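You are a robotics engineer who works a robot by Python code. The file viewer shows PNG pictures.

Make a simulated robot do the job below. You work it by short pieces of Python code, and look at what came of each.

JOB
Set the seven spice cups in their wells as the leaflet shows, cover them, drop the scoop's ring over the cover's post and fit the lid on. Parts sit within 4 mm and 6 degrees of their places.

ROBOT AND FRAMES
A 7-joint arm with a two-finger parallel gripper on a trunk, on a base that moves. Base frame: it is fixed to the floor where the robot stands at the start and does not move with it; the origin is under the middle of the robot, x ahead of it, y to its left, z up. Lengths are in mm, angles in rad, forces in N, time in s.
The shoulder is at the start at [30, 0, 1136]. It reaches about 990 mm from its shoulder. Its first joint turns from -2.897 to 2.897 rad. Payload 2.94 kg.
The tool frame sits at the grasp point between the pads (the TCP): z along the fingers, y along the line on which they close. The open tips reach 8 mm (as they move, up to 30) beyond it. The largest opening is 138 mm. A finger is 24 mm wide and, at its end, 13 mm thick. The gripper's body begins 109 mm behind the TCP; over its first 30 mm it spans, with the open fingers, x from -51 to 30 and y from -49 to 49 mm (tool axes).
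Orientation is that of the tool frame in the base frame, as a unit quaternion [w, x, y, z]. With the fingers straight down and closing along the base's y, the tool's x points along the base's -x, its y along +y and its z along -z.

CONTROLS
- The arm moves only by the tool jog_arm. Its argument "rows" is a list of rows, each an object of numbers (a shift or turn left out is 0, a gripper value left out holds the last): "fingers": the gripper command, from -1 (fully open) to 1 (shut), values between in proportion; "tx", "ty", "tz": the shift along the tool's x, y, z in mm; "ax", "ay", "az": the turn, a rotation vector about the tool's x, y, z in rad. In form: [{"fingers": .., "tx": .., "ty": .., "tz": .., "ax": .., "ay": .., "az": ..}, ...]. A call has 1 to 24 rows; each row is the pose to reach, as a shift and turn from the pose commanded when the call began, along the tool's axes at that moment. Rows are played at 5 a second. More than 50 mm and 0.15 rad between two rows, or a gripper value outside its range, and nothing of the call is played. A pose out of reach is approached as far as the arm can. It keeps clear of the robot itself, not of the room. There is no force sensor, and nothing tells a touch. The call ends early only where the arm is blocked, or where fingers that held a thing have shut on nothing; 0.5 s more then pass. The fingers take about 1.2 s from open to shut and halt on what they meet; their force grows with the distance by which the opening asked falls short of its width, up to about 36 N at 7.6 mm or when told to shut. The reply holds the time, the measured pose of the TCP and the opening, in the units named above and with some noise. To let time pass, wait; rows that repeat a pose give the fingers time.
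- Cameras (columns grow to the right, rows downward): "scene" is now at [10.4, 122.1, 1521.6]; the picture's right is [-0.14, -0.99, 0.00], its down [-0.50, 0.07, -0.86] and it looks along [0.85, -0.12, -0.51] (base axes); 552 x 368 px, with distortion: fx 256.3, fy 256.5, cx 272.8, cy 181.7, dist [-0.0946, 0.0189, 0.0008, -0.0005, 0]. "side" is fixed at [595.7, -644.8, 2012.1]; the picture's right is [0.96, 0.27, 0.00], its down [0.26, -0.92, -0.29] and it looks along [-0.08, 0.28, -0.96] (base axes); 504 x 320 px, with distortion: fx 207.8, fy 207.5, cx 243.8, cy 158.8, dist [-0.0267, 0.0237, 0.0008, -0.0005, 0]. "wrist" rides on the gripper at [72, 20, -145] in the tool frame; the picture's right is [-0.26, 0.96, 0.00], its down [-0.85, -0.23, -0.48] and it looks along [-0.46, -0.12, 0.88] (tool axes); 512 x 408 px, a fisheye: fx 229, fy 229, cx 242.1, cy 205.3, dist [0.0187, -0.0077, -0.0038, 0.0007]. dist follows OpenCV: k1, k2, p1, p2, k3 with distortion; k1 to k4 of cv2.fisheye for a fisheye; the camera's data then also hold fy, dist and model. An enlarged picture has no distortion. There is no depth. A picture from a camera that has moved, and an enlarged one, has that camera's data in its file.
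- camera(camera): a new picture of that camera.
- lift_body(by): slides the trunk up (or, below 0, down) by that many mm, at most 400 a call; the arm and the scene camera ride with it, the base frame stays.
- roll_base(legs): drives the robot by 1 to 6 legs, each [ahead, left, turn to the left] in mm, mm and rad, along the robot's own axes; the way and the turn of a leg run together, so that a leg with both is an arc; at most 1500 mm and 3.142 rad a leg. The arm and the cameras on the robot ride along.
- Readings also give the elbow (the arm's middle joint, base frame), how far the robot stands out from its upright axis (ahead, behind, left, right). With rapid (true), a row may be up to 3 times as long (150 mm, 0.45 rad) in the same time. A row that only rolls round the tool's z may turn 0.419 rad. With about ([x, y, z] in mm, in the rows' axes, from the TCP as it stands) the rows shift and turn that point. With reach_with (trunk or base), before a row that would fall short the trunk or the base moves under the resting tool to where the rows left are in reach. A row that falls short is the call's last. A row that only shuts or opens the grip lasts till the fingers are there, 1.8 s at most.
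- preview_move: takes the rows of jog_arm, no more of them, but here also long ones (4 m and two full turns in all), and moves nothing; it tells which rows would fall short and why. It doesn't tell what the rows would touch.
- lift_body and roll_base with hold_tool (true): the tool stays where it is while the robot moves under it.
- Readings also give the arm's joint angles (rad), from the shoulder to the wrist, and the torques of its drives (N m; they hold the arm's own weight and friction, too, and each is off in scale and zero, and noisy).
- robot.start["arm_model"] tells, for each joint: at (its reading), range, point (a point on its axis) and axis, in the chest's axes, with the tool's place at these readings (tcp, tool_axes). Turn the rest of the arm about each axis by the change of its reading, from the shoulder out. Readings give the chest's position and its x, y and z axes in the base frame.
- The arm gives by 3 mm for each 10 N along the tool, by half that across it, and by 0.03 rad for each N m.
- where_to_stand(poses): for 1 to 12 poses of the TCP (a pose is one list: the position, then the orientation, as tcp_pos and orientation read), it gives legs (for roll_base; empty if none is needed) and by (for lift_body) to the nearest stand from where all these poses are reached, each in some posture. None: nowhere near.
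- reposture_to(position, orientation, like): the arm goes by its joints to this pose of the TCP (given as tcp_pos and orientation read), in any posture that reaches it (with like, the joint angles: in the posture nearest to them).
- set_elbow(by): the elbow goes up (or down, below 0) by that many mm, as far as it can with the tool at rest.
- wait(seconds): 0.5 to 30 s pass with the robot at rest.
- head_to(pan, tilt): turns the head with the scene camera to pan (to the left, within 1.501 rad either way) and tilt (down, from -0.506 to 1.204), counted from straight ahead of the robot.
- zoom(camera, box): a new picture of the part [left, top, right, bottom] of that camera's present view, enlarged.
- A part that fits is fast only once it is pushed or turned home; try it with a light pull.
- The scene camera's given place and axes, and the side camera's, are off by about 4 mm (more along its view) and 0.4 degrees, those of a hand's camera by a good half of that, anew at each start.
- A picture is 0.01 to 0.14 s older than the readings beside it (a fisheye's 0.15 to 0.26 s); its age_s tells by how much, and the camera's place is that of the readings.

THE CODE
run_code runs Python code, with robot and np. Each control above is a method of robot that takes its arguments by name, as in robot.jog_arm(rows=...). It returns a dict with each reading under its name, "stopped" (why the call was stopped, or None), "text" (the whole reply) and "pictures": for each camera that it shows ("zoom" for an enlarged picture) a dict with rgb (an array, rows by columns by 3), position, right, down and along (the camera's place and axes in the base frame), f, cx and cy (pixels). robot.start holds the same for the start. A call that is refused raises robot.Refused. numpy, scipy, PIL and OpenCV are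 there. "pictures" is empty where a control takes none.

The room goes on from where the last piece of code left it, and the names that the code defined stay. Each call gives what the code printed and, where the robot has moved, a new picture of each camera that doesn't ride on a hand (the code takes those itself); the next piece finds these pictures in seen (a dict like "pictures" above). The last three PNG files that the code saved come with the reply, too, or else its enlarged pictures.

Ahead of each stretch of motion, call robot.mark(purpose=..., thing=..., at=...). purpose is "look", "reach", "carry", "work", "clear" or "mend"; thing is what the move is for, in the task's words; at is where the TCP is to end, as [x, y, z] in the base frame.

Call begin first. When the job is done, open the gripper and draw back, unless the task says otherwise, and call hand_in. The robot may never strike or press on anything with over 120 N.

Request:
begin()

```text
The code runs in /workdir/runs/start0.
time_s: 0.0
tcp_pos: [197.0, -277.0, 1114.1]
orientation: [0.0, 0.0, 1.0, -0.001]
gripper_width: 138.0
joint angles: [0.126, -0.183, -0.806, 2.108, -0.143, 1.164, -0.867]
joint torques: [-0.33, -3.53, 1.38, -7.37, -0.05, 0.06, 0.03]
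elbow: [-14.3, -17.9, 1493.0]
trunk travel left (down, up): [-356.0, 97.0]
robot x, y, heading: [2.6, 0.4, 0.007]
stands out: [283.0, 283.0, 283.0, 371.0]
chest position: [0.6, -1.6, 1136.4]
chest axes: [[1.0, 0.0, 0.0], [0.0, 1.0, 0.0], [0.0, 0.0, 1.0]]
head pan, tilt: [-0.141, 0.531]
at 0 s; pictures: scene, side
```

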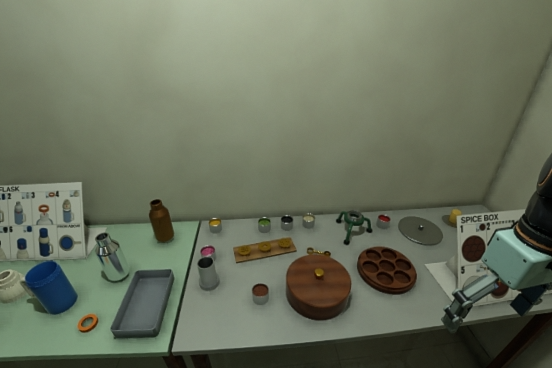

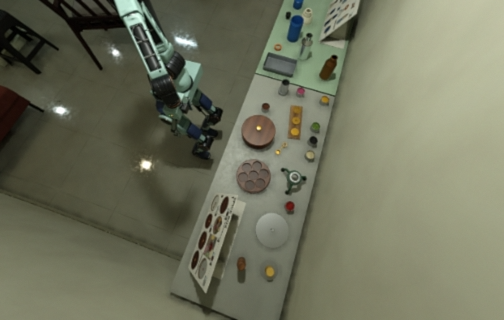

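```python
from PIL import Image
import cv2, json
print(robot.start.keys())
print(robot.start['text'])
print(robot.start['arm_model'])
def save(p,name):
    Image.fromarray(p['rgb']).save(name)
def zoom(cam,box,name=None):
    r=robot.zoom(camera=cam,box=box)
    p=r['pictures']['zoom']
    if name: save(p,name)
    return p
z1=zoom('scene',[430,190,552,320],'z1.png')
z2=zoom('scene',[190,190,330,330],'z2.png')
z3=zoom('side',[175,180,295,300],'z3.png')
print({k:(v if k!='rgb' else v.shape) for k,v in z1.items()})
print({k:(v if k!='rgb' else v.shape) for k,v in robot.start['pictures']['scene'].items()})
```

```text
dict_keys(['stopped', 'text', 'time_s', 'tcp_pos', 'orientation', 'gripper_width', 'joint angles', 'joint torques', 'elbow', 'trunk travel left (down, up)', 'robot x, y, heading', 'stands out', 'chest position', 'chest axes', 'head pan, tilt', 'pictures', 'arm_model'])
time_s: 0.0
tcp_pos: [197.0, -277.0, 1114.1]
orientation: [0.0, 0.0, 1.0, -0.001]
gripper_width: 138.0
joint angles: [0.126, -0.183, -0.806, 2.108, -0.143, 1.164, -0.867]
joint torques: [-0.33, -3.53, 1.38, -7.37, -0.05, 0.06, 0.03]
elbow: [-14.3, -17.9, 1493.0]
trunk travel left (down, up): [-356.0, 97.0]
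robot x, y, heading: [2.6, 0.4, 0.007]
stands out: [283.0, 283.0, 283.0, 371.0]
chest position: [0.6, -1.6, 1136.4]
chest axes: [[1.0, 0.0, 0.0], [0.0, 1.0, 0.0], [0.0, 0.0, 1.0]]
head pan, tilt: [-0.141, 0.531]
{'at': [0.12636, -0.18378, -0.80652, 2.10888, -0.14399, 1.16431, -0.86708], 'range': [[-2.86234, 2.86234], [-1.46608, 2.05949], [-2.56563, 2.56563], [0.03491, 2.56563], [-2.86234, 2.86234], [-2.00713, 2.00713], [-3.00197, 3.00197]], 'point': [[30.0, 0.0, -140.0], [30.0, 0.0, 0.0], [10.4, 2.5, 106.2], [-15.3, -19.1, 358.3], [56.2, -111.0, 345.1], [197.6, -277.7, 251.0], [197.7, -277.7, 181.0]], 'axis': [[0.0, 0.0, -1.0], [0.1261, 0.992, 0.0], [-0.1812, 0.023, 0.9832], [0.7913, 0.597, 0.1319], [0.5943, -0.7004, -0.3952], [0.7625, 0.6469, 0.0001], [0.0003, -0.0001, -1.0]], 'slides': [False, False, False, False, False, False, False], 'tcp': [197.7, -277.7, -21.0], 'tool_axes': [[-1.0, 0.0001, -0.0003], [0.0001, 1.0, -0.0001], [0.0003, -0.0001, -1.0]]}
{'position': array([  10.4,  122.1, 1521.6]), 'right': array([-0.1412, -0.99  ,  0.    ]), 'down': array([-0.5007,  0.0714, -0.8626]), 'along': array([ 0.854 , -0.1218, -0.5058]), 'f': 650.8, 'cx': -263.3, 'cy': -21.7, 'age_s': 0.021, 'rgb': (372, 552, 3)}
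{'position': array([  10.4,  122.1, 1521.6]), 'right': array([-0.1412, -0.99  ,  0.    ]), 'down': array([-0.5007,  0.0714, -0.8626]), 'along': array([ 0.854 , -0.1218, -0.5058]), 'f': 256.3, 'cx': 272.8, 'cy': 181.7, 'fy': 256.5, 'dist': array([-0.0946,  0.0189,  0.0008, -0.0005,  0.    ]), 'model': 'radial', 'age_s': 0.021, 'rgb': (368, 552, 3)}
at 0 s; pictures: z1.png, z2.png, z3.png
```

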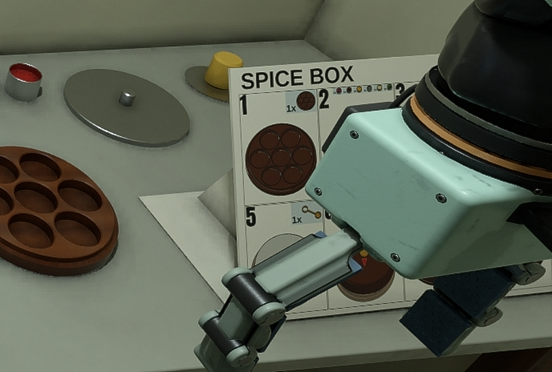

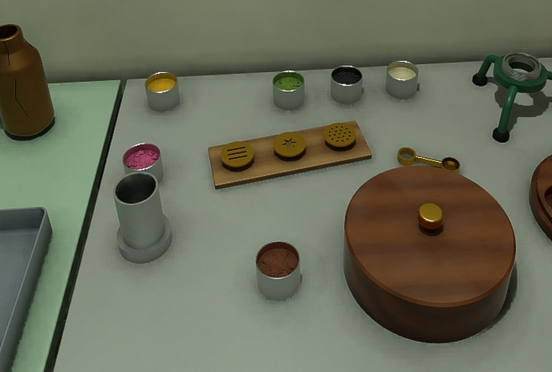

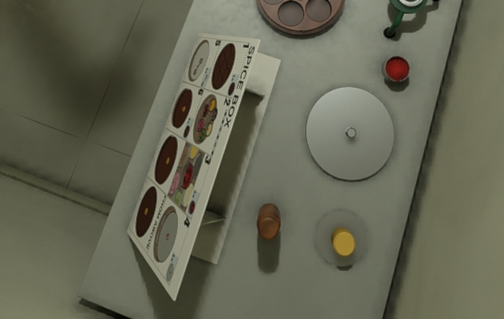

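```python
r=robot.camera(camera='wrist'); w=r['pictures']['wrist']; save(w,'w.png')
print({k:(v if k!='rgb' else v.shape) for k,v in w.items()})
z2=zoom('side',[185,190,255,245],'z2.png')
z3=zoom('side',[180,235,250,295],'z3.png')
print({k:(v if k!='rgb' else v.shape) for k,v in z3.items()})
```

```text
{'position': array([ 126.8, -259.3, 1259.2]), 'right': array([2.627e-01, 9.648e-01, 1.000e-04]), 'down': array([ 0.8487, -0.2311,  0.4756]), 'along': array([ 0.459 , -0.1248, -0.8797]), 'f': 229.0, 'cx': 242.1, 'cy': 205.3, 'fy': 229.0, 'dist': array([ 0.0187, -0.0077, -0.0038,  0.0007]), 'model': 'fisheye', 'age_s': 0.21, 'rgb': (408, 512, 3)}
{'position': array([ 595.7, -644.8, 2012.1]), 'right': array([0.9635, 0.2678, 0.    ]), 'down': array([ 0.256 , -0.9209, -0.2941]), 'along': array([-0.0788,  0.2834, -0.9558]), 'f': 1093.5, 'cx': 404.1, 'cy': -402.7, 'age_s': 0.041, 'rgb': (319, 504, 3)}
at 0 s; pictures: w.png, z2.png, z3.png
```

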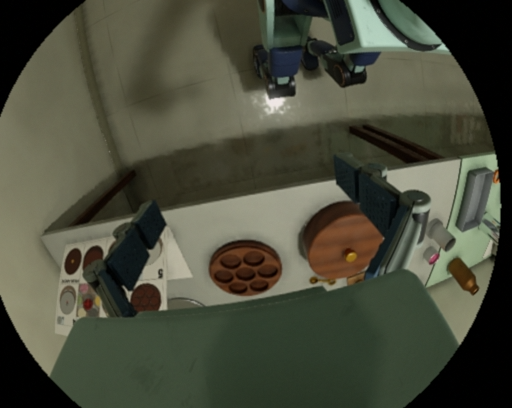

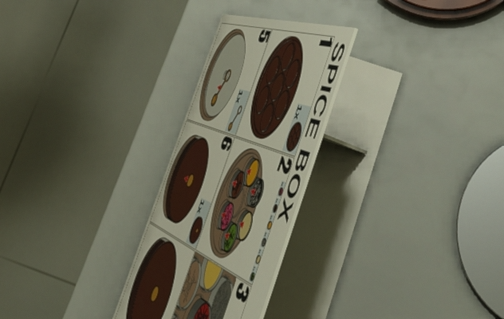

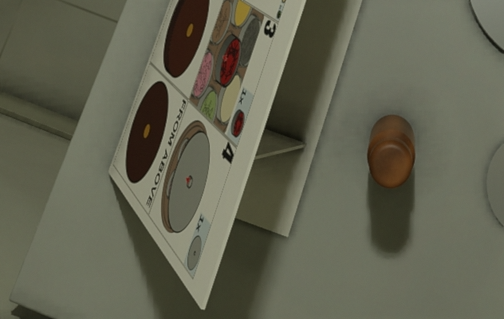

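```python
z=zoom('wrist',[45,225,175,340]); Image.fromarray(z['rgb'][::-1,::-1]).save('z1.png')
print({k:(v if k!='rgb' else v.shape) for k,v in z.items()})
z=zoom('wrist',[195,225,295,305]); Image.fromarray(z['rgb'][::-1,::-1]).save('z2.png')
z=zoom('scene',[345,235,430,300],'z3.png')
```

```text
{'position': array([ 126.8, -259.3, 1259.2]), 'right': array([2.627e-01, 9.648e-01, 1.000e-04]), 'down': array([ 0.8487, -0.2311,  0.4756]), 'along': array([ 0.459 , -0.1248, -0.8797]), 'f': 470.6, 'cx': 653.9, 'cy': 11.5, 'age_s': 0.21, 'rgb': (512, 512, 3)}
at 0 s; pictures: z1.png, z2.png, z3.png
```

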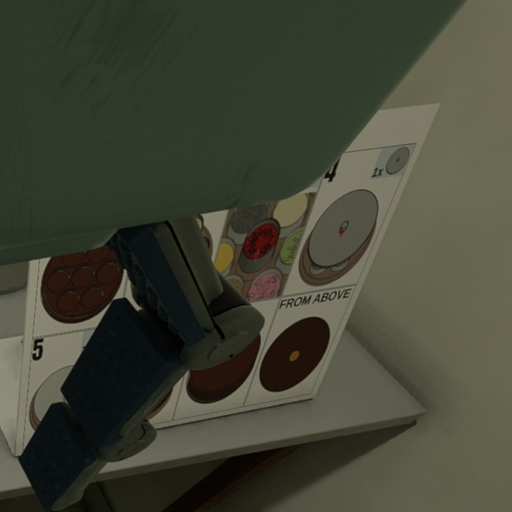

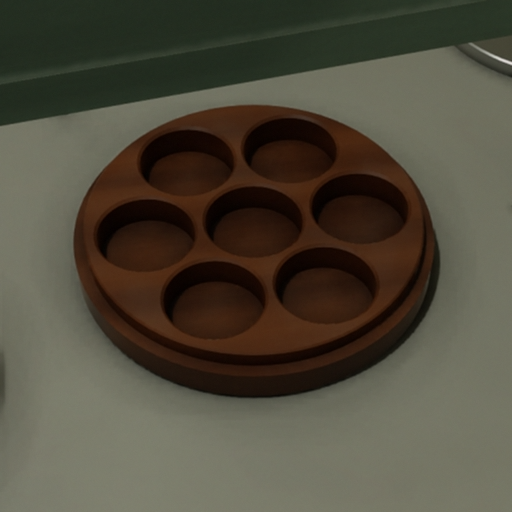

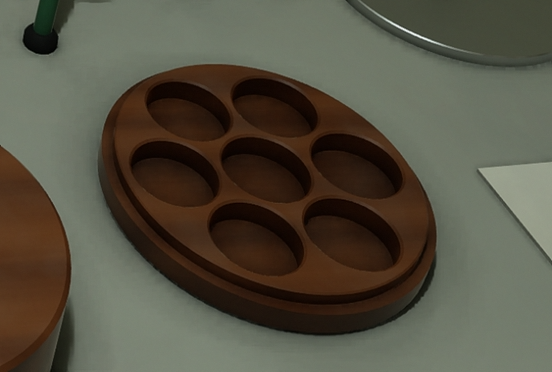

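```python
lib = r'''
import numpy as np, cv2
from PIL import Image, ImageDraw
from scipy.spatial.transform import Rotation as Rot, Slerp
from scipy.optimize import least_squares
def Rcam(p):
    R=np.array([p['right'],p['down'],p['along']],float)
    u,s,vt=np.linalg.svd(R); return u@vt
def Kof(p): return np.array([[p['f'],0,p['cx']],[0,p.get('fy',p['f']),p['cy']],[0,0,1.]])
def proj(p,X):
    X=np.atleast_2d(np.array(X,float)); c=(X-np.array(p['position']))@Rcam(p).T
    m=p.get('model'); K=Kof(p)
    if m=='fisheye':
        r=np.hypot(c[:,0],c[:,1]); th=np.arctan2(r,c[:,2]); k=p['dist']
        td=th*(1+k[0]*th**2+k[1]*th**4+k[2]*th**6+k[3]*th**8); s=td/np.maximum(r,1e-9)
        return np.c_[K[0,0]*c[:,0]*s+K[0,2],K[1,1]*c[:,1]*s+K[1,2]]
    x=c[:,0]/c[:,2]; y=c[:,1]/c[:,2]
    if m=='radial':
        k1,k2,p1,p2,k3=p['dist']; r2=x*x+y*y; d=1+k1*r2+k2*r2**2+k3*r2**3
        x,y=x*d+2*p1*x*y+p2*(r2+2*x*x),y*d+p1*(r2+2*y*y)+2*p2*x*y
    return np.c_[K[0,0]*x+K[0,2],K[1,1]*y+K[1,2]]
def ray(p,uv):
    uv=np.atleast_2d(np.array(uv,float)); m=p.get('model'); K=Kof(p)
    if m=='fisheye': n=cv2.fisheye.undistortPoints(uv[:,None,:].copy(),K,np.array(p['dist'],float))[:,0]
    elif m=='radial': n=cv2.undistortPoints(uv[:,None,:].copy(),K,np.array(p['dist'],float))[:,0]
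    else: n=(uv-K[:2,2])/[K[0,0],K[1,1]]
    d=np.c_[n,np.ones(len(n))]@Rcam(p); return d/np.linalg.norm(d,axis=1,keepdims=True)
def onz(p,uv,z):
    d=ray(p,uv); o=np.array(p['position'],float); return o+d*((z-o[2])/d[:,2])[:,None]
def tri(*obs):
    A=np.zeros((3,3)); b=np.zeros(3); L=[]
    for p,uv in obs:
        d=ray(p,uv)[0]; o=np.array(p['position'],float); M=np.eye(3)-np.outer(d,d); A+=M; b+=M@o; L.append((M,o))
    X=np.linalg.solve(A,b); return X,[float(np.linalg.norm(M@(X-o))) for M,o in L]
def rect(p,o,ex,ey,w,h,interp=cv2.INTER_CUBIC):
    j,i=np.meshgrid(np.arange(w),np.arange(h))
    X=np.array(o,float)+j.reshape(-1,1)*np.array(ex,float)+i.reshape(-1,1)*np.array(ey,float)
    uv=proj(p,X).astype(np.float32)
    return cv2.remap(np.ascontiguousarray(p['rgb']),uv[:,0].reshape(h,w),uv[:,1].reshape(h,w),interp)
def circ(c,r,n=72):
    a=np.linspace(0,2*np.pi,n,endpoint=False); return np.array(c,float)+np.c_[r*np.cos(a),r*np.sin(a),0*a]
def gam(im,g=0.7): return (255*(im/255.)**g).astype(np.uint8)
def overlay(p,curves,name=None,s=2,g=0.75,crop=None):
    im=Image.fromarray(gam(p['rgb'],g)); im=im.resize((int(im.width*s),int(im.height*s)),Image.BICUBIC); d=ImageDraw.Draw(im)
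    cols=['#00ff00','#ff00ff','#00ffff','#ffff00','#ff4040','#4080ff']
    for i,c in enumerate(curves):
        for u,v in (proj(p,c)+.5)*s-.5: d.ellipse([u-.7,v-.7,u+.7,v+.7],fill=cols[i%6])
    if crop: im=im.crop([c*s for c in crop])
    if name: im.save(name)
    return im
def tile(ims,name,cols=2):
    ims=[Image.fromarray(i) if isinstance(i,np.ndarray) else i for i in ims]
    w=max(i.width for i in ims); h=max(i.height for i in ims); rows=-(-len(ims)//cols)
    T=Image.new('RGB',(w*cols,h*rows))
    for k,i in enumerate(ims): T.paste(i,(k%cols*w,k//cols*h))
    T.save(name); return T
'''
open('lib.py','w').write(lib); exec(lib)
np.set_printoptions(precision=2,suppress=True,linewidth=160)
SC0=robot.start['pictures']['scene']; SD=robot.start['pictures']['side']
print('lid knob',tri((SC0,[319.5,271]),(SD,[259,128])))
print('cover post',tri((SC0,[421,226]),(SD,[272.5,230])))
print('centre well',tri((SC0,[386,267]),(SD,[253,175.5])))
for n,a,b in [('brown',[260,289],[265.5,106]),('pink',[208,250],[300.5,90]),('yellow',[215,222],[324.5,99.5]),('green',[264,221],[316,126]),('black',[287,219],[313.5,140]),('cream',[309,217],[310.5,155]),('red',[384,218],[290,207])]:
    print(n,tri((SC0,a),(SD,b)))
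print('table corner',tri((SC0,[173,350]),(SD,[255,74])))
```

```text
lid knob (array([535.18, -99.15, 873.29]), [4.254686804037303, 4.25468680403735])
cover post (array([ 756.47, -642.9 ,  800.82]), [3.686789186186987, 3.686789186187018])
centre well (array([ 573.93, -372.46,  795.62]), [3.358755318050623, 3.3587553180507075])
brown (array([535.17,  91.34, 819.86]), [3.629155646334635, 3.6291556463344294])
pink (array([731.8 , 269.51, 822.25]), [5.7488416665018205, 5.748841666501799])
yellow (array([902.38, 250.  , 814.13]), [2.6319640348702116, 2.631964034870299])
green (array([878.54,  39.57, 816.42]), [3.639239084850553, 3.6392390848506873])
black (array([878.56, -60.84, 816.87]), [4.741124373451539, 4.741124373451836])
cream (array([ 878.74, -161.12,  815.34]), [3.604180190713408, 3.604180190713177])
red (array([ 822.9 , -495.8 ,  811.93]), [2.624691783874517, 2.6246917838743578])
table corner (array([398.19, 352.77, 773.48]), [4.906910566745502, 4.906910566745742])
at 0 s; pictures: none, as the robot has not moved
```

```python
def zat(cam,full,X,half):
    u,v=proj(full,X)[0]; H,W=full['rgb'].shape[:2]
    hx=half*W/H if cam!='wrist' else half
    b=[max(0,u-hx),max(0,v-half),min(W,u+hx),min(H,v+half)]
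    return zoom(cam,[int(round(x)) for x in b])
rough=dict(brown=[535,91,805],pink=[732,269,805],yellow=[902,250,800],green=[878,40,800],black=[878,-61,800],cream=[878,-161,800],red=[823,-496,800],
 cover=[756,-643,790],box=[574,-372,790],lid=[535,-99,830],scoop=[680,-150,780])
ZS={};ZD={}
for k,X in rough.items():
    ZS[k]=zat('scene',SC0,X,40 if k=='lid' else 30); ZD[k]=zat('side',SD,X,26)
cups=['brown','pink','yellow','green','black','cream','red']
tile([gam(ZS[k]['rgb']) for k in ['cover','box','lid','scoop']],'a.png')
tile([gam(ZD[k]['rgb']) for k in ['cover','box','lid','scoop']],'b.png')
tile([gam(ZS[k]['rgb']) for k in cups],'c.png',3)
```

```text
at 0 s; pictures: a.png, b.png, c.png
```

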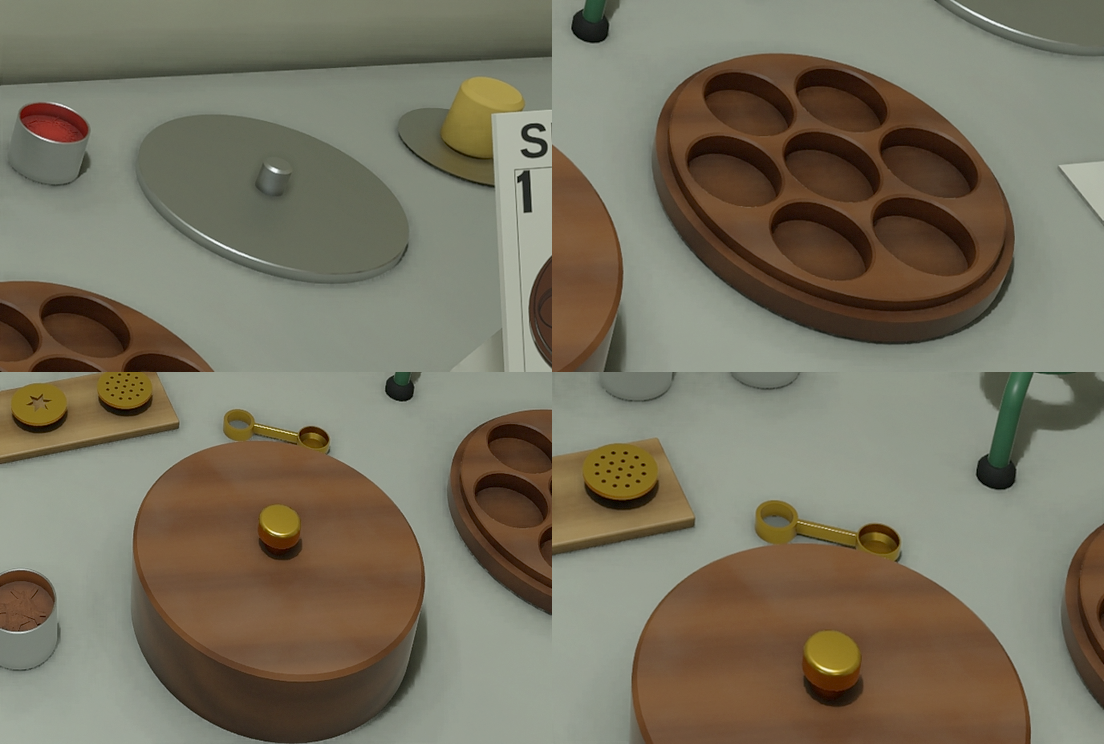

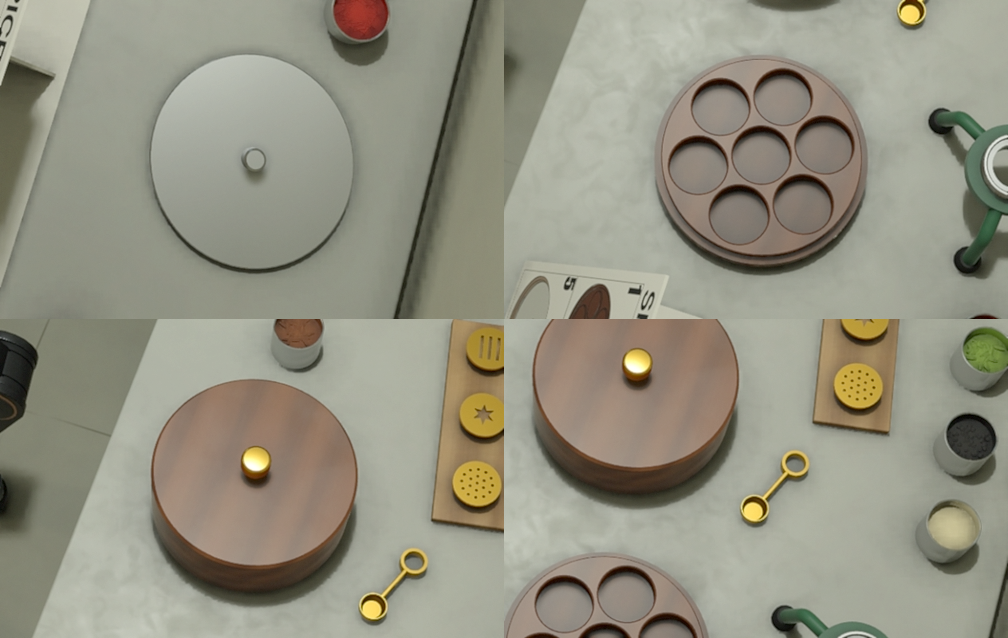

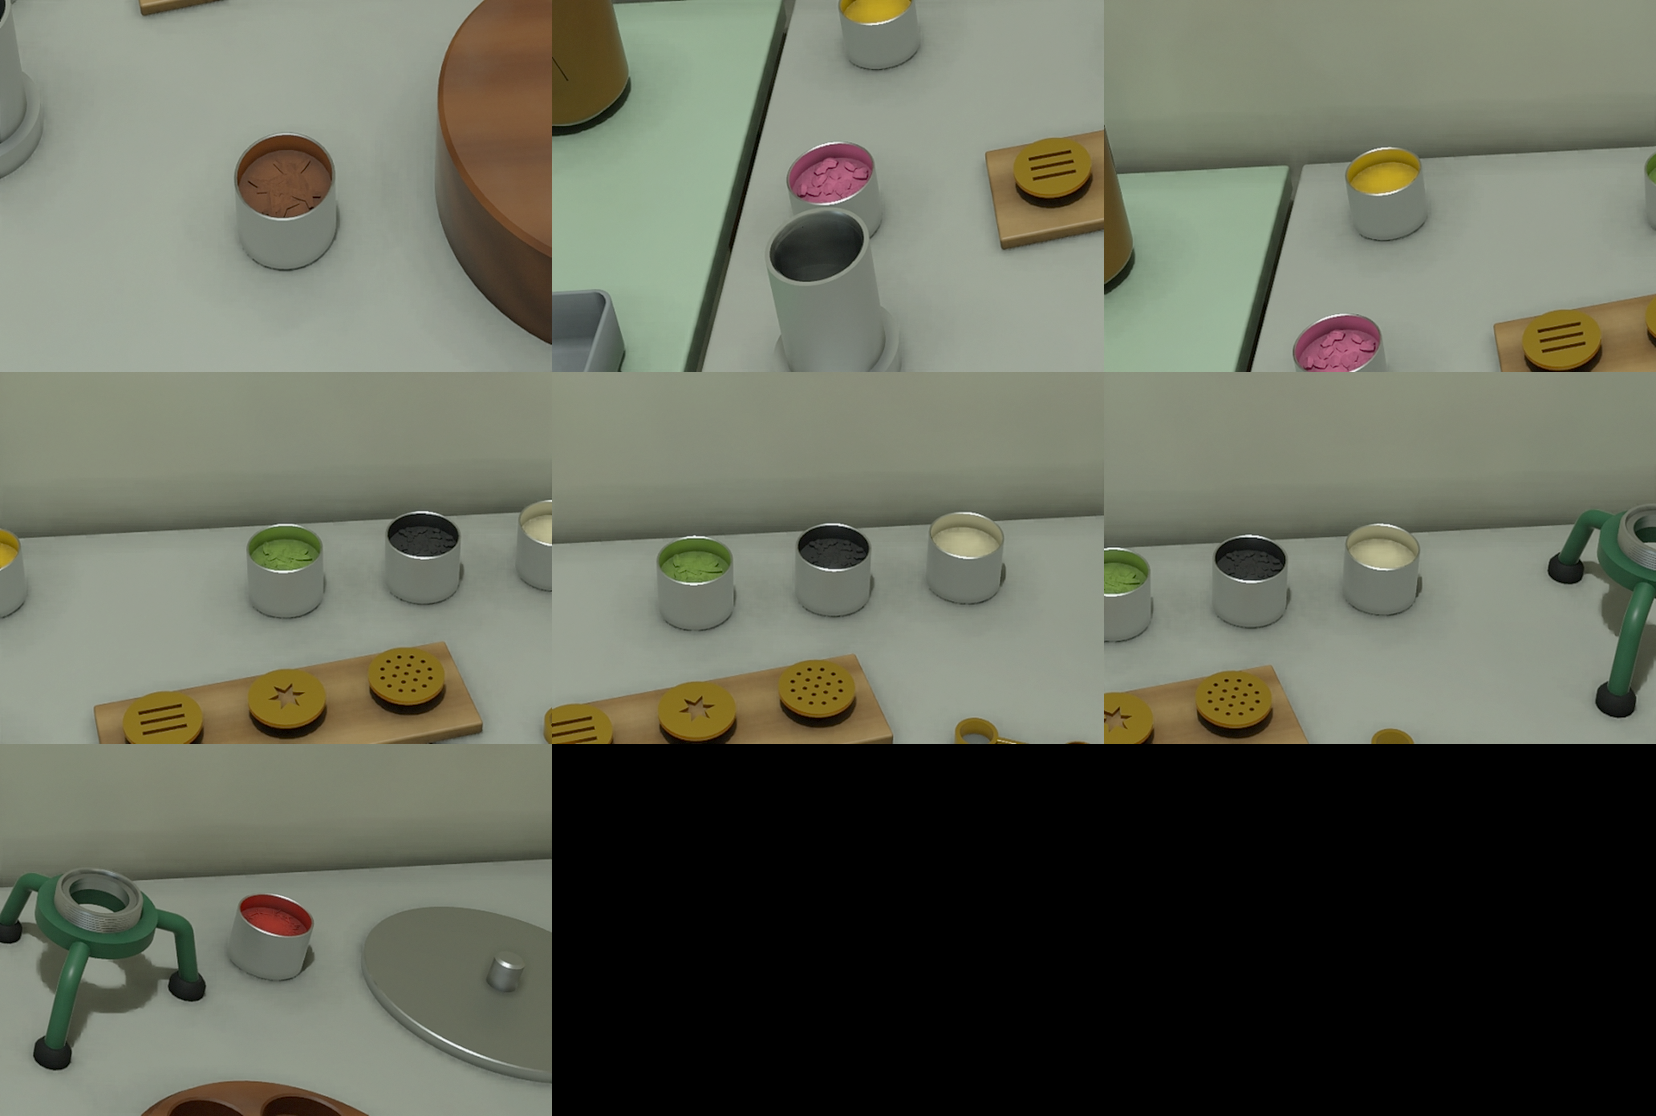

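```python
TL,BL=ray(z2,[[354,29],[223,15]]); TR,BR=ray(z3,[[205,309],[109,172]])
# parallelogram: a TL + d BR = b TR + c BL
s=np.linalg.solve(np.array([TL,BR,-TR]).T,BL)
o=SD['position']; k=(777-o[2])/BL[2]
PBL=o+k*BL; PTL=o+k*s[0]*TL; PBR=o+k*s[1]*BR; PTR=o+k*s[2]*TR
print(PTL,PTR,PBL,PBR, np.linalg.norm(PTR-PTL),np.linalg.norm(PBL-PTL))
W=1500;H=int(W*np.linalg.norm(PBL-PTL)/np.linalg.norm(PTR-PTL))
acc=np.zeros((H,W,3));wt=np.zeros((H,W,1))
for t in [0.15,0.3,0.38,0.45,0.6,0.75,0.85]:
    z=zat('side',SD,(PTL+PBL)/2+t*(PTR-PTL),24)
    im=rect(z,PTL,(PTR-PTL)/W,(PBL-PTL)/H,W,H)
    m=rect(dict(z,rgb=np.full_like(z['rgb'],255)),PTL,(PTR-PTL)/W,(PBL-PTL)/H,W,H,cv2.INTER_LINEAR)[...,:1]>254
    acc+=im*m;wt+=m
Image.fromarray(gam((acc/np.maximum(wt,1)).astype(np.uint8))).save('leaf.png')
```

```text
[ 534.74 -533.32 1030.72] [ 522.84 -948.13 1058.02] [ 385.41 -526.81  777.  ] [ 373.51 -941.62  804.3 ] 415.87854054869894 294.4762107229782
at 0 s; pictures: leaf.png
```

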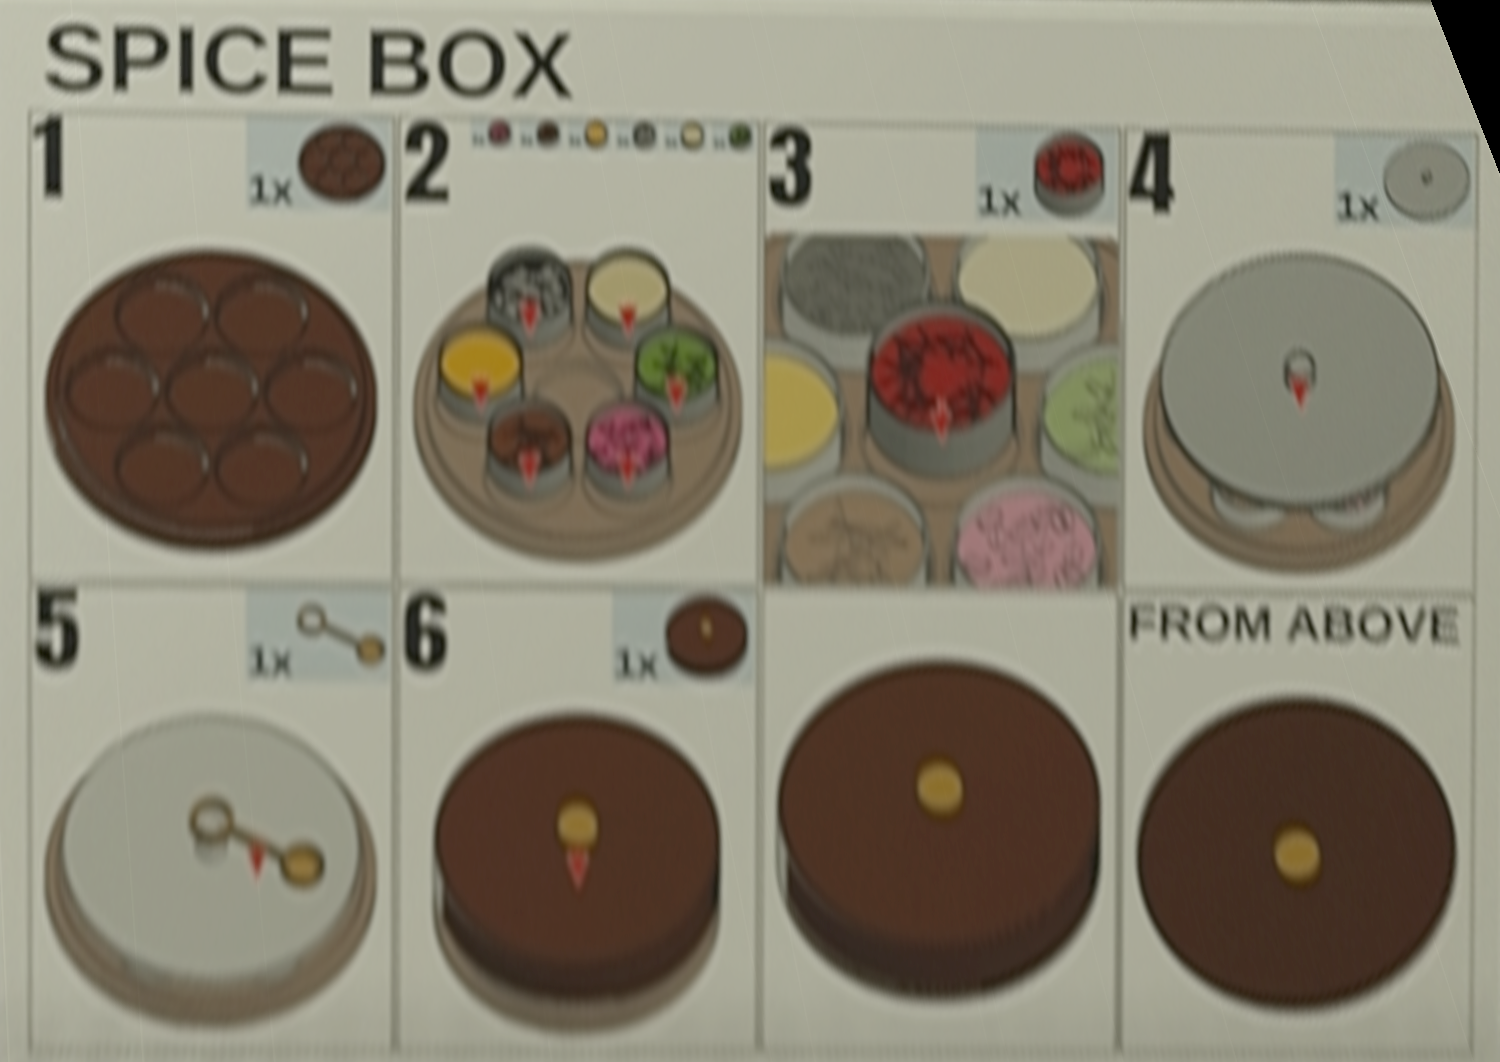

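```python
W0=w
ZW={}
for k in ['box','lid','scoop']:
    ZW[k]=zat('wrist',W0,rough[k],50 if k=='lid' else 43)
def top(p,c,z,half=120,res=0.4):
    n=int(2*half/res)
    return rect(p,[c[0]+half,c[1]+half,z],[0,-res,0],[-res,0,0],n,n)
def grid(im,c,half,res,step=20):
    im=Image.fromarray(gam(im)); d=ImageDraw.Draw(im)
    for x in np.arange(np.ceil((c[0]-half)/step)*step,c[0]+half,step):
        v=(c[0]+half-x)/res; d.text((1,v-5),'%d'%x,fill='yellow')
        for y in np.arange(np.ceil((c[1]-half)/step)*step,c[1]+half,step):
            u=(c[1]+half-y)/res; d.line([u-2,v,u+2,v],fill='cyan'); d.line([u,v-2,u,v+2],fill='cyan'); d.text((u-10,1),'%d'%y,fill='yellow')
    return im
def topg(p,c,z,half=120,res=0.4,step=20): return grid(top(p,c,z,half,res),c,half,res,step)
tile([topg(p,rough['box'],800) for p in (ZS['box'],ZD['box'],ZW['box'])],'a.png',3)
tile([gam(ZD[k]['rgb']) for k in cups],'b.png',3)
tile([gam(ZW[k]['rgb']) for k in ZW],'c.png',3)
```

```text
at 0 s; pictures: a.png, b.png, c.png
```

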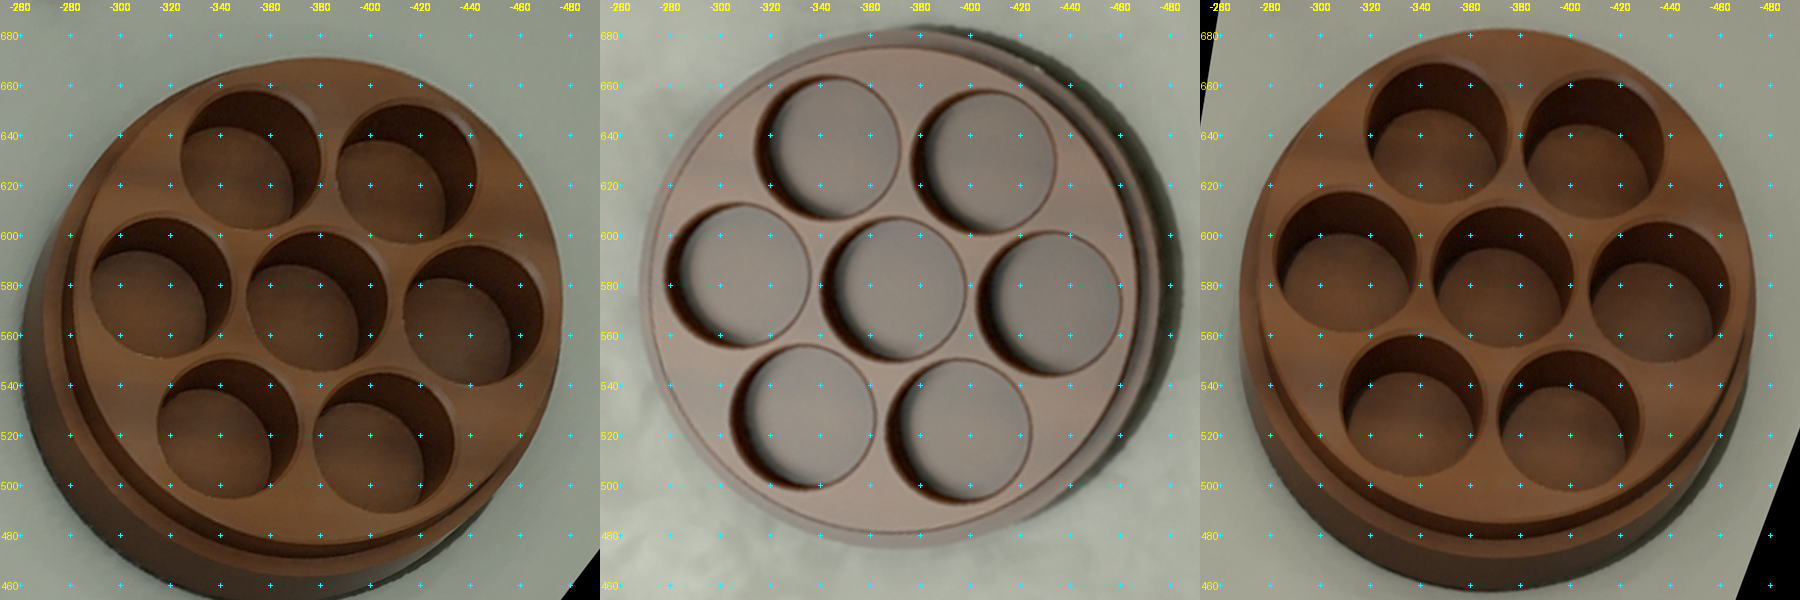

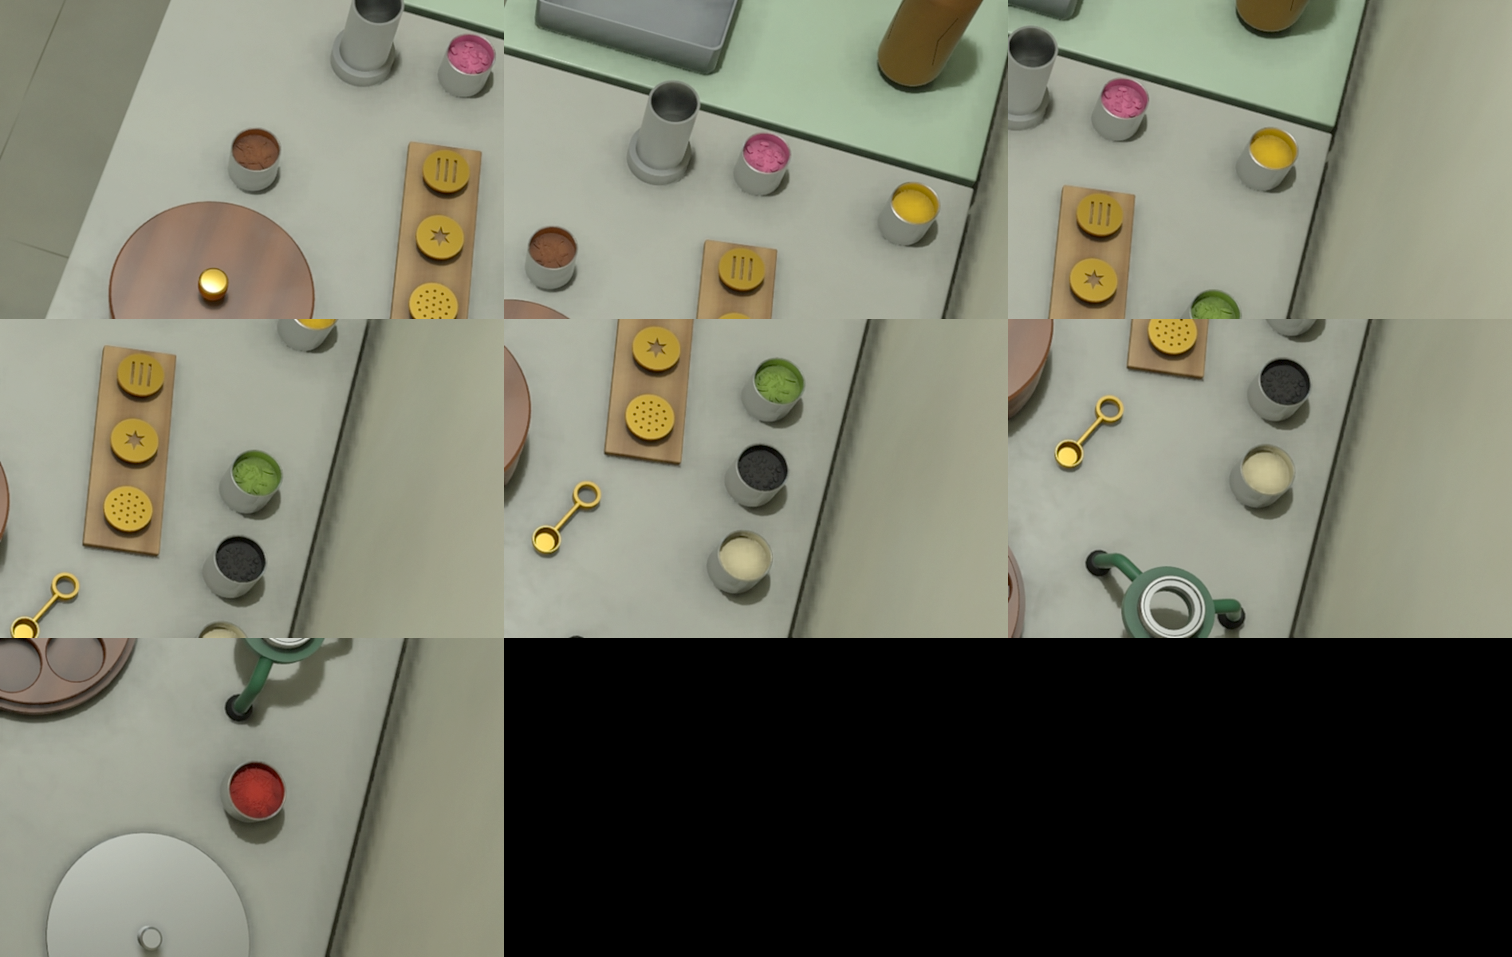

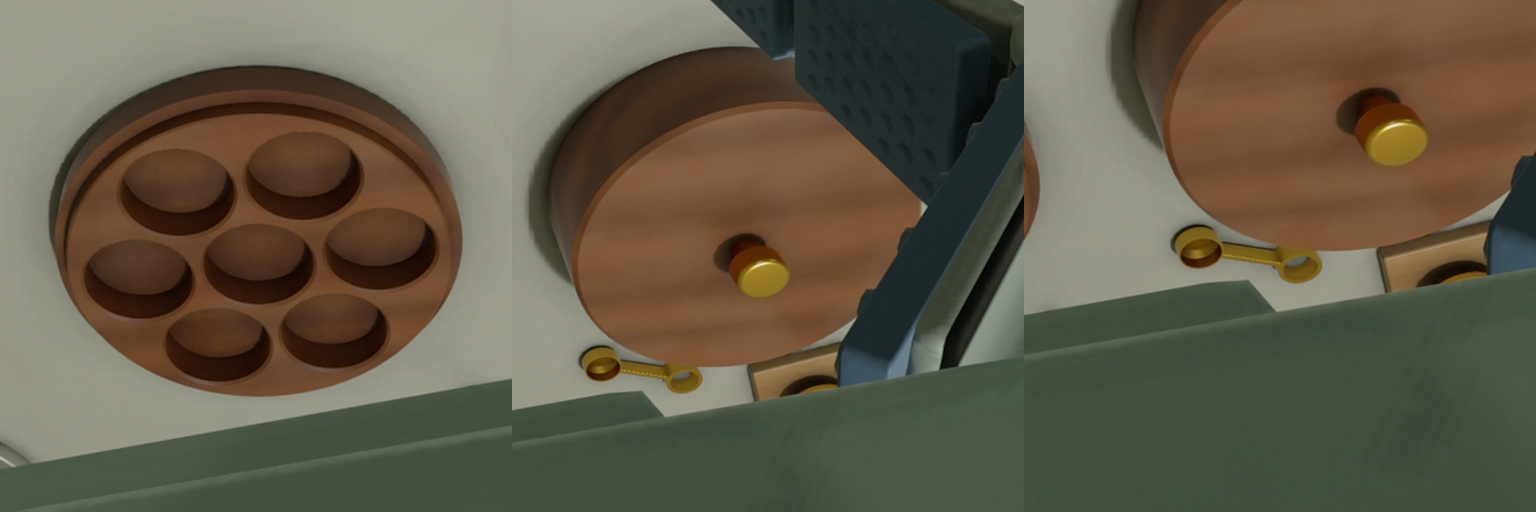

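```python
a=zoom('side',[90,0,270,170]); b=zoom('wrist',[150,0,450,200]); c=zoom('scene',[100,290,552,368]); d=zoom('wrist',[80,170,200,320])
tile([gam(x['rgb'],.55) for x in (a,b,c,d)],'a.png')
Q=[0,0,1,0]
for k,X in rough.items():
    r=robot.where_to_stand(poses=[[X[0],X[1],830]+Q,[X[0],X[1],930]+Q]); print(k,r['text'].replace('\n',' | '))
r=robot.where_to_stand(poses=[[X[0],X[1],840]+Q for X in rough.values()]); print(r['text'])
r=robot.where_to_stand(poses=[[rough[k][0],rough[k][1],840]+Q for k in cups[:6]+['box']]); print(r['text'])
```

```text
brown legs: [] | by: 0.0
pink legs: [[150.0, 150.0, 0.0]] | by: 0.0
yellow legs: [[225.0, 75.0, 0.0]] | by: 0.0
green legs: [[225.0, 0.0, 0.0]] | by: 0.0
black legs: [[225.0, -75.0, 0.0]] | by: 0.0
cream legs: [[225.0, -150.0, 0.0]] | by: 0.0
red legs: [[225.0, -375.0, 0.0]] | by: 0.0
cover legs: [[225.0, -375.0, 0.0]] | by: 0.0
box legs: [[75.0, -75.0, 0.0]] | by: 0.0
lid legs: [] | by: 0.0
scoop legs: [[150.0, 0.0, 0.0]] | by: 0.0
legs: None
by: None
legs: [[225.0, 75.0, 0.0]]
by: 0.0
at 0 s; pictures: scene, side, a.png
```

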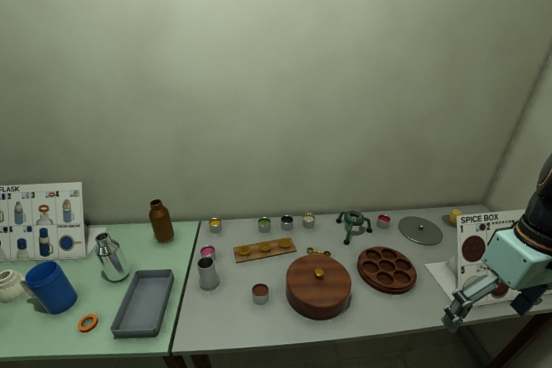

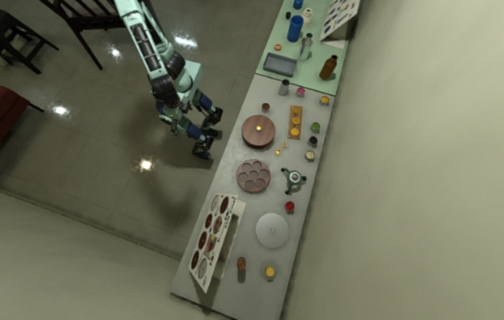

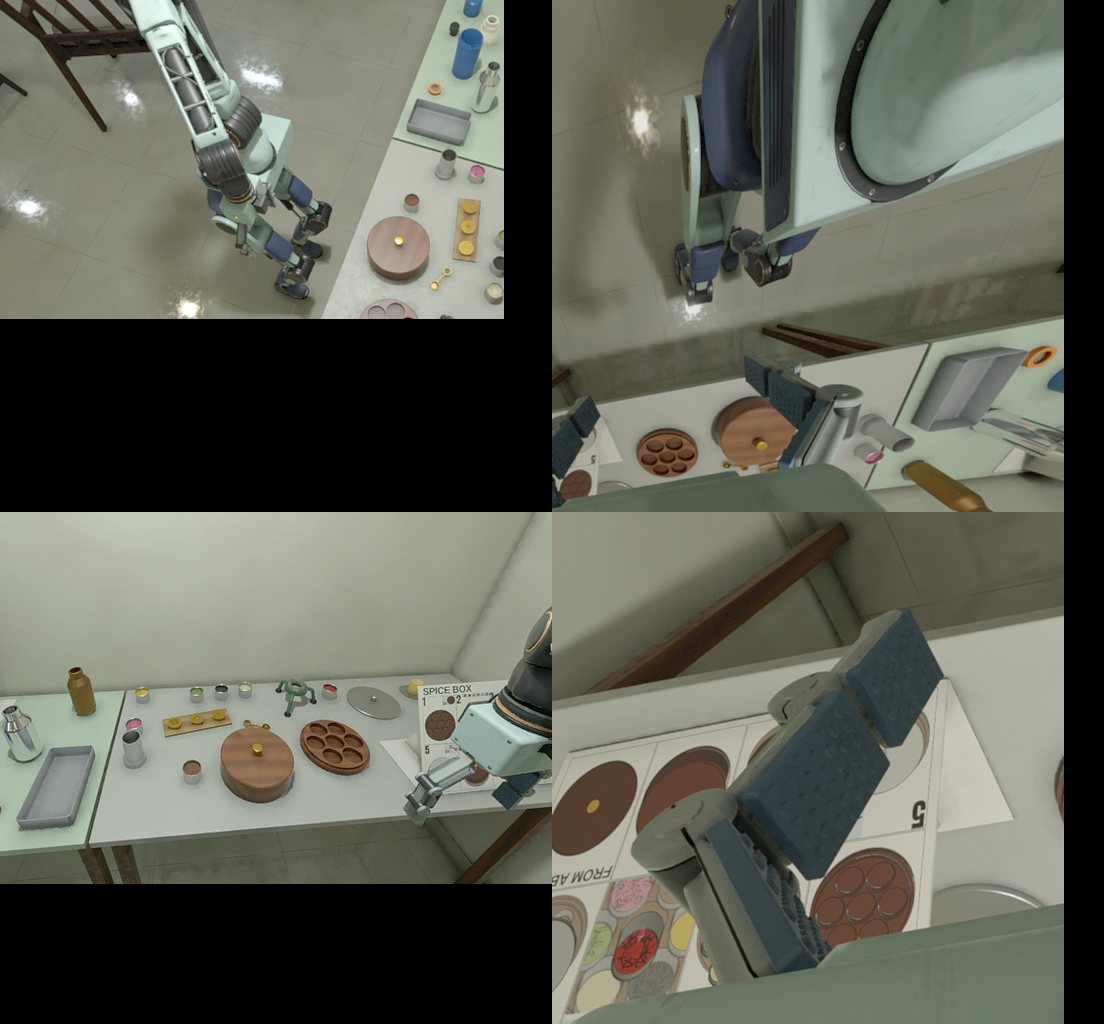

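```python
lib2=r'''
from scipy.ndimage import gaussian_filter1d, map_coordinates
def samp(p,uv):
    im=p['rgb'].astype(np.float32)
    return np.stack([map_coordinates(im[...,k],[uv[:,1],uv[:,0]],order=1,mode='nearest') for k in range(3)],1)
def edges(p,c,r,search=3,angs=None,feat=None,sign=0,sm=0.35):
    angs=np.radians(np.arange(0,360,5) if angs is None else np.array(angs,float))
    t=np.arange(-search-1,search+1.01,0.05); out=[]
    prof=0
    for da in (-0.02,0,0.02):
        X=np.array(c,float)+np.stack([np.outer(np.cos(angs+da),r+t),np.outer(np.sin(angs+da),r+t),np.zeros((len(angs),len(t)))],-1)
        prof=prof+samp(p,proj(p,X.reshape(-1,3))).reshape(len(angs),len(t),3)/3
    f=np.sqrt(prof) if feat is None else feat(prof)[...,None]
    g=gaussian_filter1d(f,sm/0.05,axis=1,order=1)
    s=np.linalg.norm(g,axis=2) if sign==0 else sign*g.sum(2)
    s[:,np.abs(t)>search]=-1e9; i=s.argmax(1); rr=r+t[i]; ok=np.abs(t[i])<search-0.06
    P=np.array(c,float)+np.c_[rr*np.cos(angs),rr*np.sin(angs),0*rr]
    uv=proj(p,P); H,W=p['rgb'].shape[:2]; ok&=(uv[:,0]>2)&(uv[:,1]>2)&(uv[:,0]<W-3)&(uv[:,1]<H-3)
    return uv[ok],P[ok]
def fitc(p,c,r,searches=(8,4,2,1.2),fixr=False,**kw):
    c=np.array(c,float)
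    for s in searches:
        uv,P=edges(p,c,r,s,**kw); r0=r
        f=lambda x:np.r_[np.hypot(P[:,0]-x[0],P[:,1]-x[1])-(r0 if fixr else x[2])]
        o=least_squares(f,[c[0],c[1],r],loss='cauchy',f_scale=max(0.3,s/5)); c[:2]=o.x[:2]; r=r0 if fixr else o.x[2]
    ok=np.abs(o.fun)<0.7
    return dict(c=c,r=r,uv=uv[ok],n=int(ok.sum()),rms=float(np.sqrt(np.mean(o.fun[ok]**2))),p=p)
def pf(n,f): print(n,f['c'],'r %.2f n %d rms %.2f'%(f['r'],f['n'],f['rms']))
chroma=lambda a:(a.max(-1)-a.min(-1))/(a.max(-1)+10)
dark=lambda a:-np.sqrt(a.mean(-1))
'''
open('lib2.py','w').write(lib2); exec(lib2)
F={}
px=dict(brown=([286,173],[255,149]),pink=([279,176],[262,153]),yellow=([280,171],[265,149]),green=([285,175],[257,153]),black=([281,174],[258,149]),cream=([277,175],[260,151]),red=([276,171],[257,152]))
for k in cups:
    for nm,Z,uv in (('S',ZS,px[k][0]),('D',ZD,px[k][1])):
        c=onz(Z[k],uv,817)[0]
        f=fitc(Z[k],c,26,searches=(3,2,1.5),feat=dark if k=='black' else chroma,sign=-1); F[k,nm]=f; pf(k+nm,f)
def wells(c,ang,s): 
    return [np.array(c,float)]+[np.array(c,float)+s*np.array([np.cos(np.radians(ang+30+60*i)),np.sin(np.radians(ang+30+60*i)),0]) for i in range(6)]
for nm,Z,c in (('S',ZS,[574,-379,800]),('D',ZD,[579,-369,800]),('W',ZW,[583,-373,800])):
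    for i,cw in enumerate(wells(c,-5,62.8)):
        f=fitc(Z['box'],cw,28,searches=(2.5,1.5,1)); F['well%d'%i,nm]=f; pf('well%d'%i+nm,f)
tile([overlay(ZS[k],[circ(F[k,'S']['c'],F[k,'S']['r'],36)],s=3,crop=[210,120,350,280]) for k in cups],'a.png',4)
tile([overlay(Z['box'],[circ(F['well%d'%i,nm]['c'],F['well%d'%i,nm]['r'],36) for i in range(7)],s=2,crop=[40,40,480,400]) for nm,Z in (('S',ZS),('D',ZD),('W',ZW))],'b.png',2)
```

```text
brownS [530.46  88.56 817.  ] r 25.35 n 72 rms 0.13
brownD [538.51  95.44 817.  ] r 24.96 n 72 rms 0.24
pinkS [729.11 267.62 817.  ] r 25.26 n 69 rms 0.27
pinkD [738.57 274.65 817.  ] r 25.10 n 72 rms 0.23
yellowS [895.91 248.3  817.  ] r 25.63 n 52 rms 0.28
yellowD [907.69 255.11 817.  ] r 25.50 n 52 rms 0.38
greenS [869.38  36.76 817.  ] r 25.25 n 59 rms 0.28
greenD [880.01  42.79 817.  ] r 25.06 n 72 rms 0.24
blackS [870.02 -63.14 817.  ] r 25.06 n 68 rms 0.26
blackD [879.89 -57.89 817.  ] r 24.96 n 72 rms 0.19
creamS [ 868.59 -160.54  817.  ] r 25.83 n 39 rms 0.29
creamD [ 879.3  -156.08  817.  ] r 25.51 n 56 rms 0.32
redS [ 814.12 -493.11  817.  ] r 25.06 n 55 rms 0.29
redD [ 822.05 -488.74  817.  ] r 24.98 n 72 rms 0.16
well0S [ 573.5  -378.81  800.  ] r 27.97 n 69 rms 0.22
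well1S [ 629.9  -352.13  800.  ] r 27.94 n 72 rms 0.20
well2S [ 579.05 -316.41  800.  ] r 27.98 n 68 rms 0.20
well3S [ 522.56 -343.04  800.  ] r 28.02 n 69 rms 0.18
well4S [ 516.94 -405.44  800.  ] r 28.05 n 69 rms 0.21
well5S [ 567.96 -441.16  800.  ] r 27.98 n 72 rms 0.21
well6S [ 624.4 -414.5  800. ] r 27.92 n 72 rms 0.23
well0D [ 578.28 -369.56  800.  ] r 29.35 n 71 rms 0.18
well1D [ 634.91 -343.32  800.  ] r 29.41 n 72 rms 0.20
well2D [ 583.91 -307.28  800.  ] r 29.37 n 71 rms 0.19
well3D [ 527.2  -333.38  800.  ] r 29.43 n 71 rms 0.21
well4D [ 521.59 -395.69  800.  ] r 29.39 n 72 rms 0.17
well5D [ 572.63 -431.84  800.  ] r 29.32 n 72 rms 0.15
well6D [ 629.27 -405.55  800.  ] r 29.40 n 72 rms 0.18
well0W [ 583.13 -373.13  800.  ] r 28.21 n 70 rms 0.17
well1W [ 640.63 -346.68  800.  ] r 28.20 n 71 rms 0.18
well2W [ 589.17 -310.44  800.  ] r 28.25 n 69 rms 0.20
well3W [ 531.62 -336.89  800.  ] r 28.31 n 72 rms 0.23
well4W [ 525.67 -399.5   800.  ] r 28.24 n 72 rms 0.21
well5W [ 577.09 -435.69  800.  ] r 28.15 n 72 rms 0.15
well6W [ 634.54 -409.31  800.  ] r 28.15 n 72 rms 0.17
at 0 s; pictures: a.png, b.png
```

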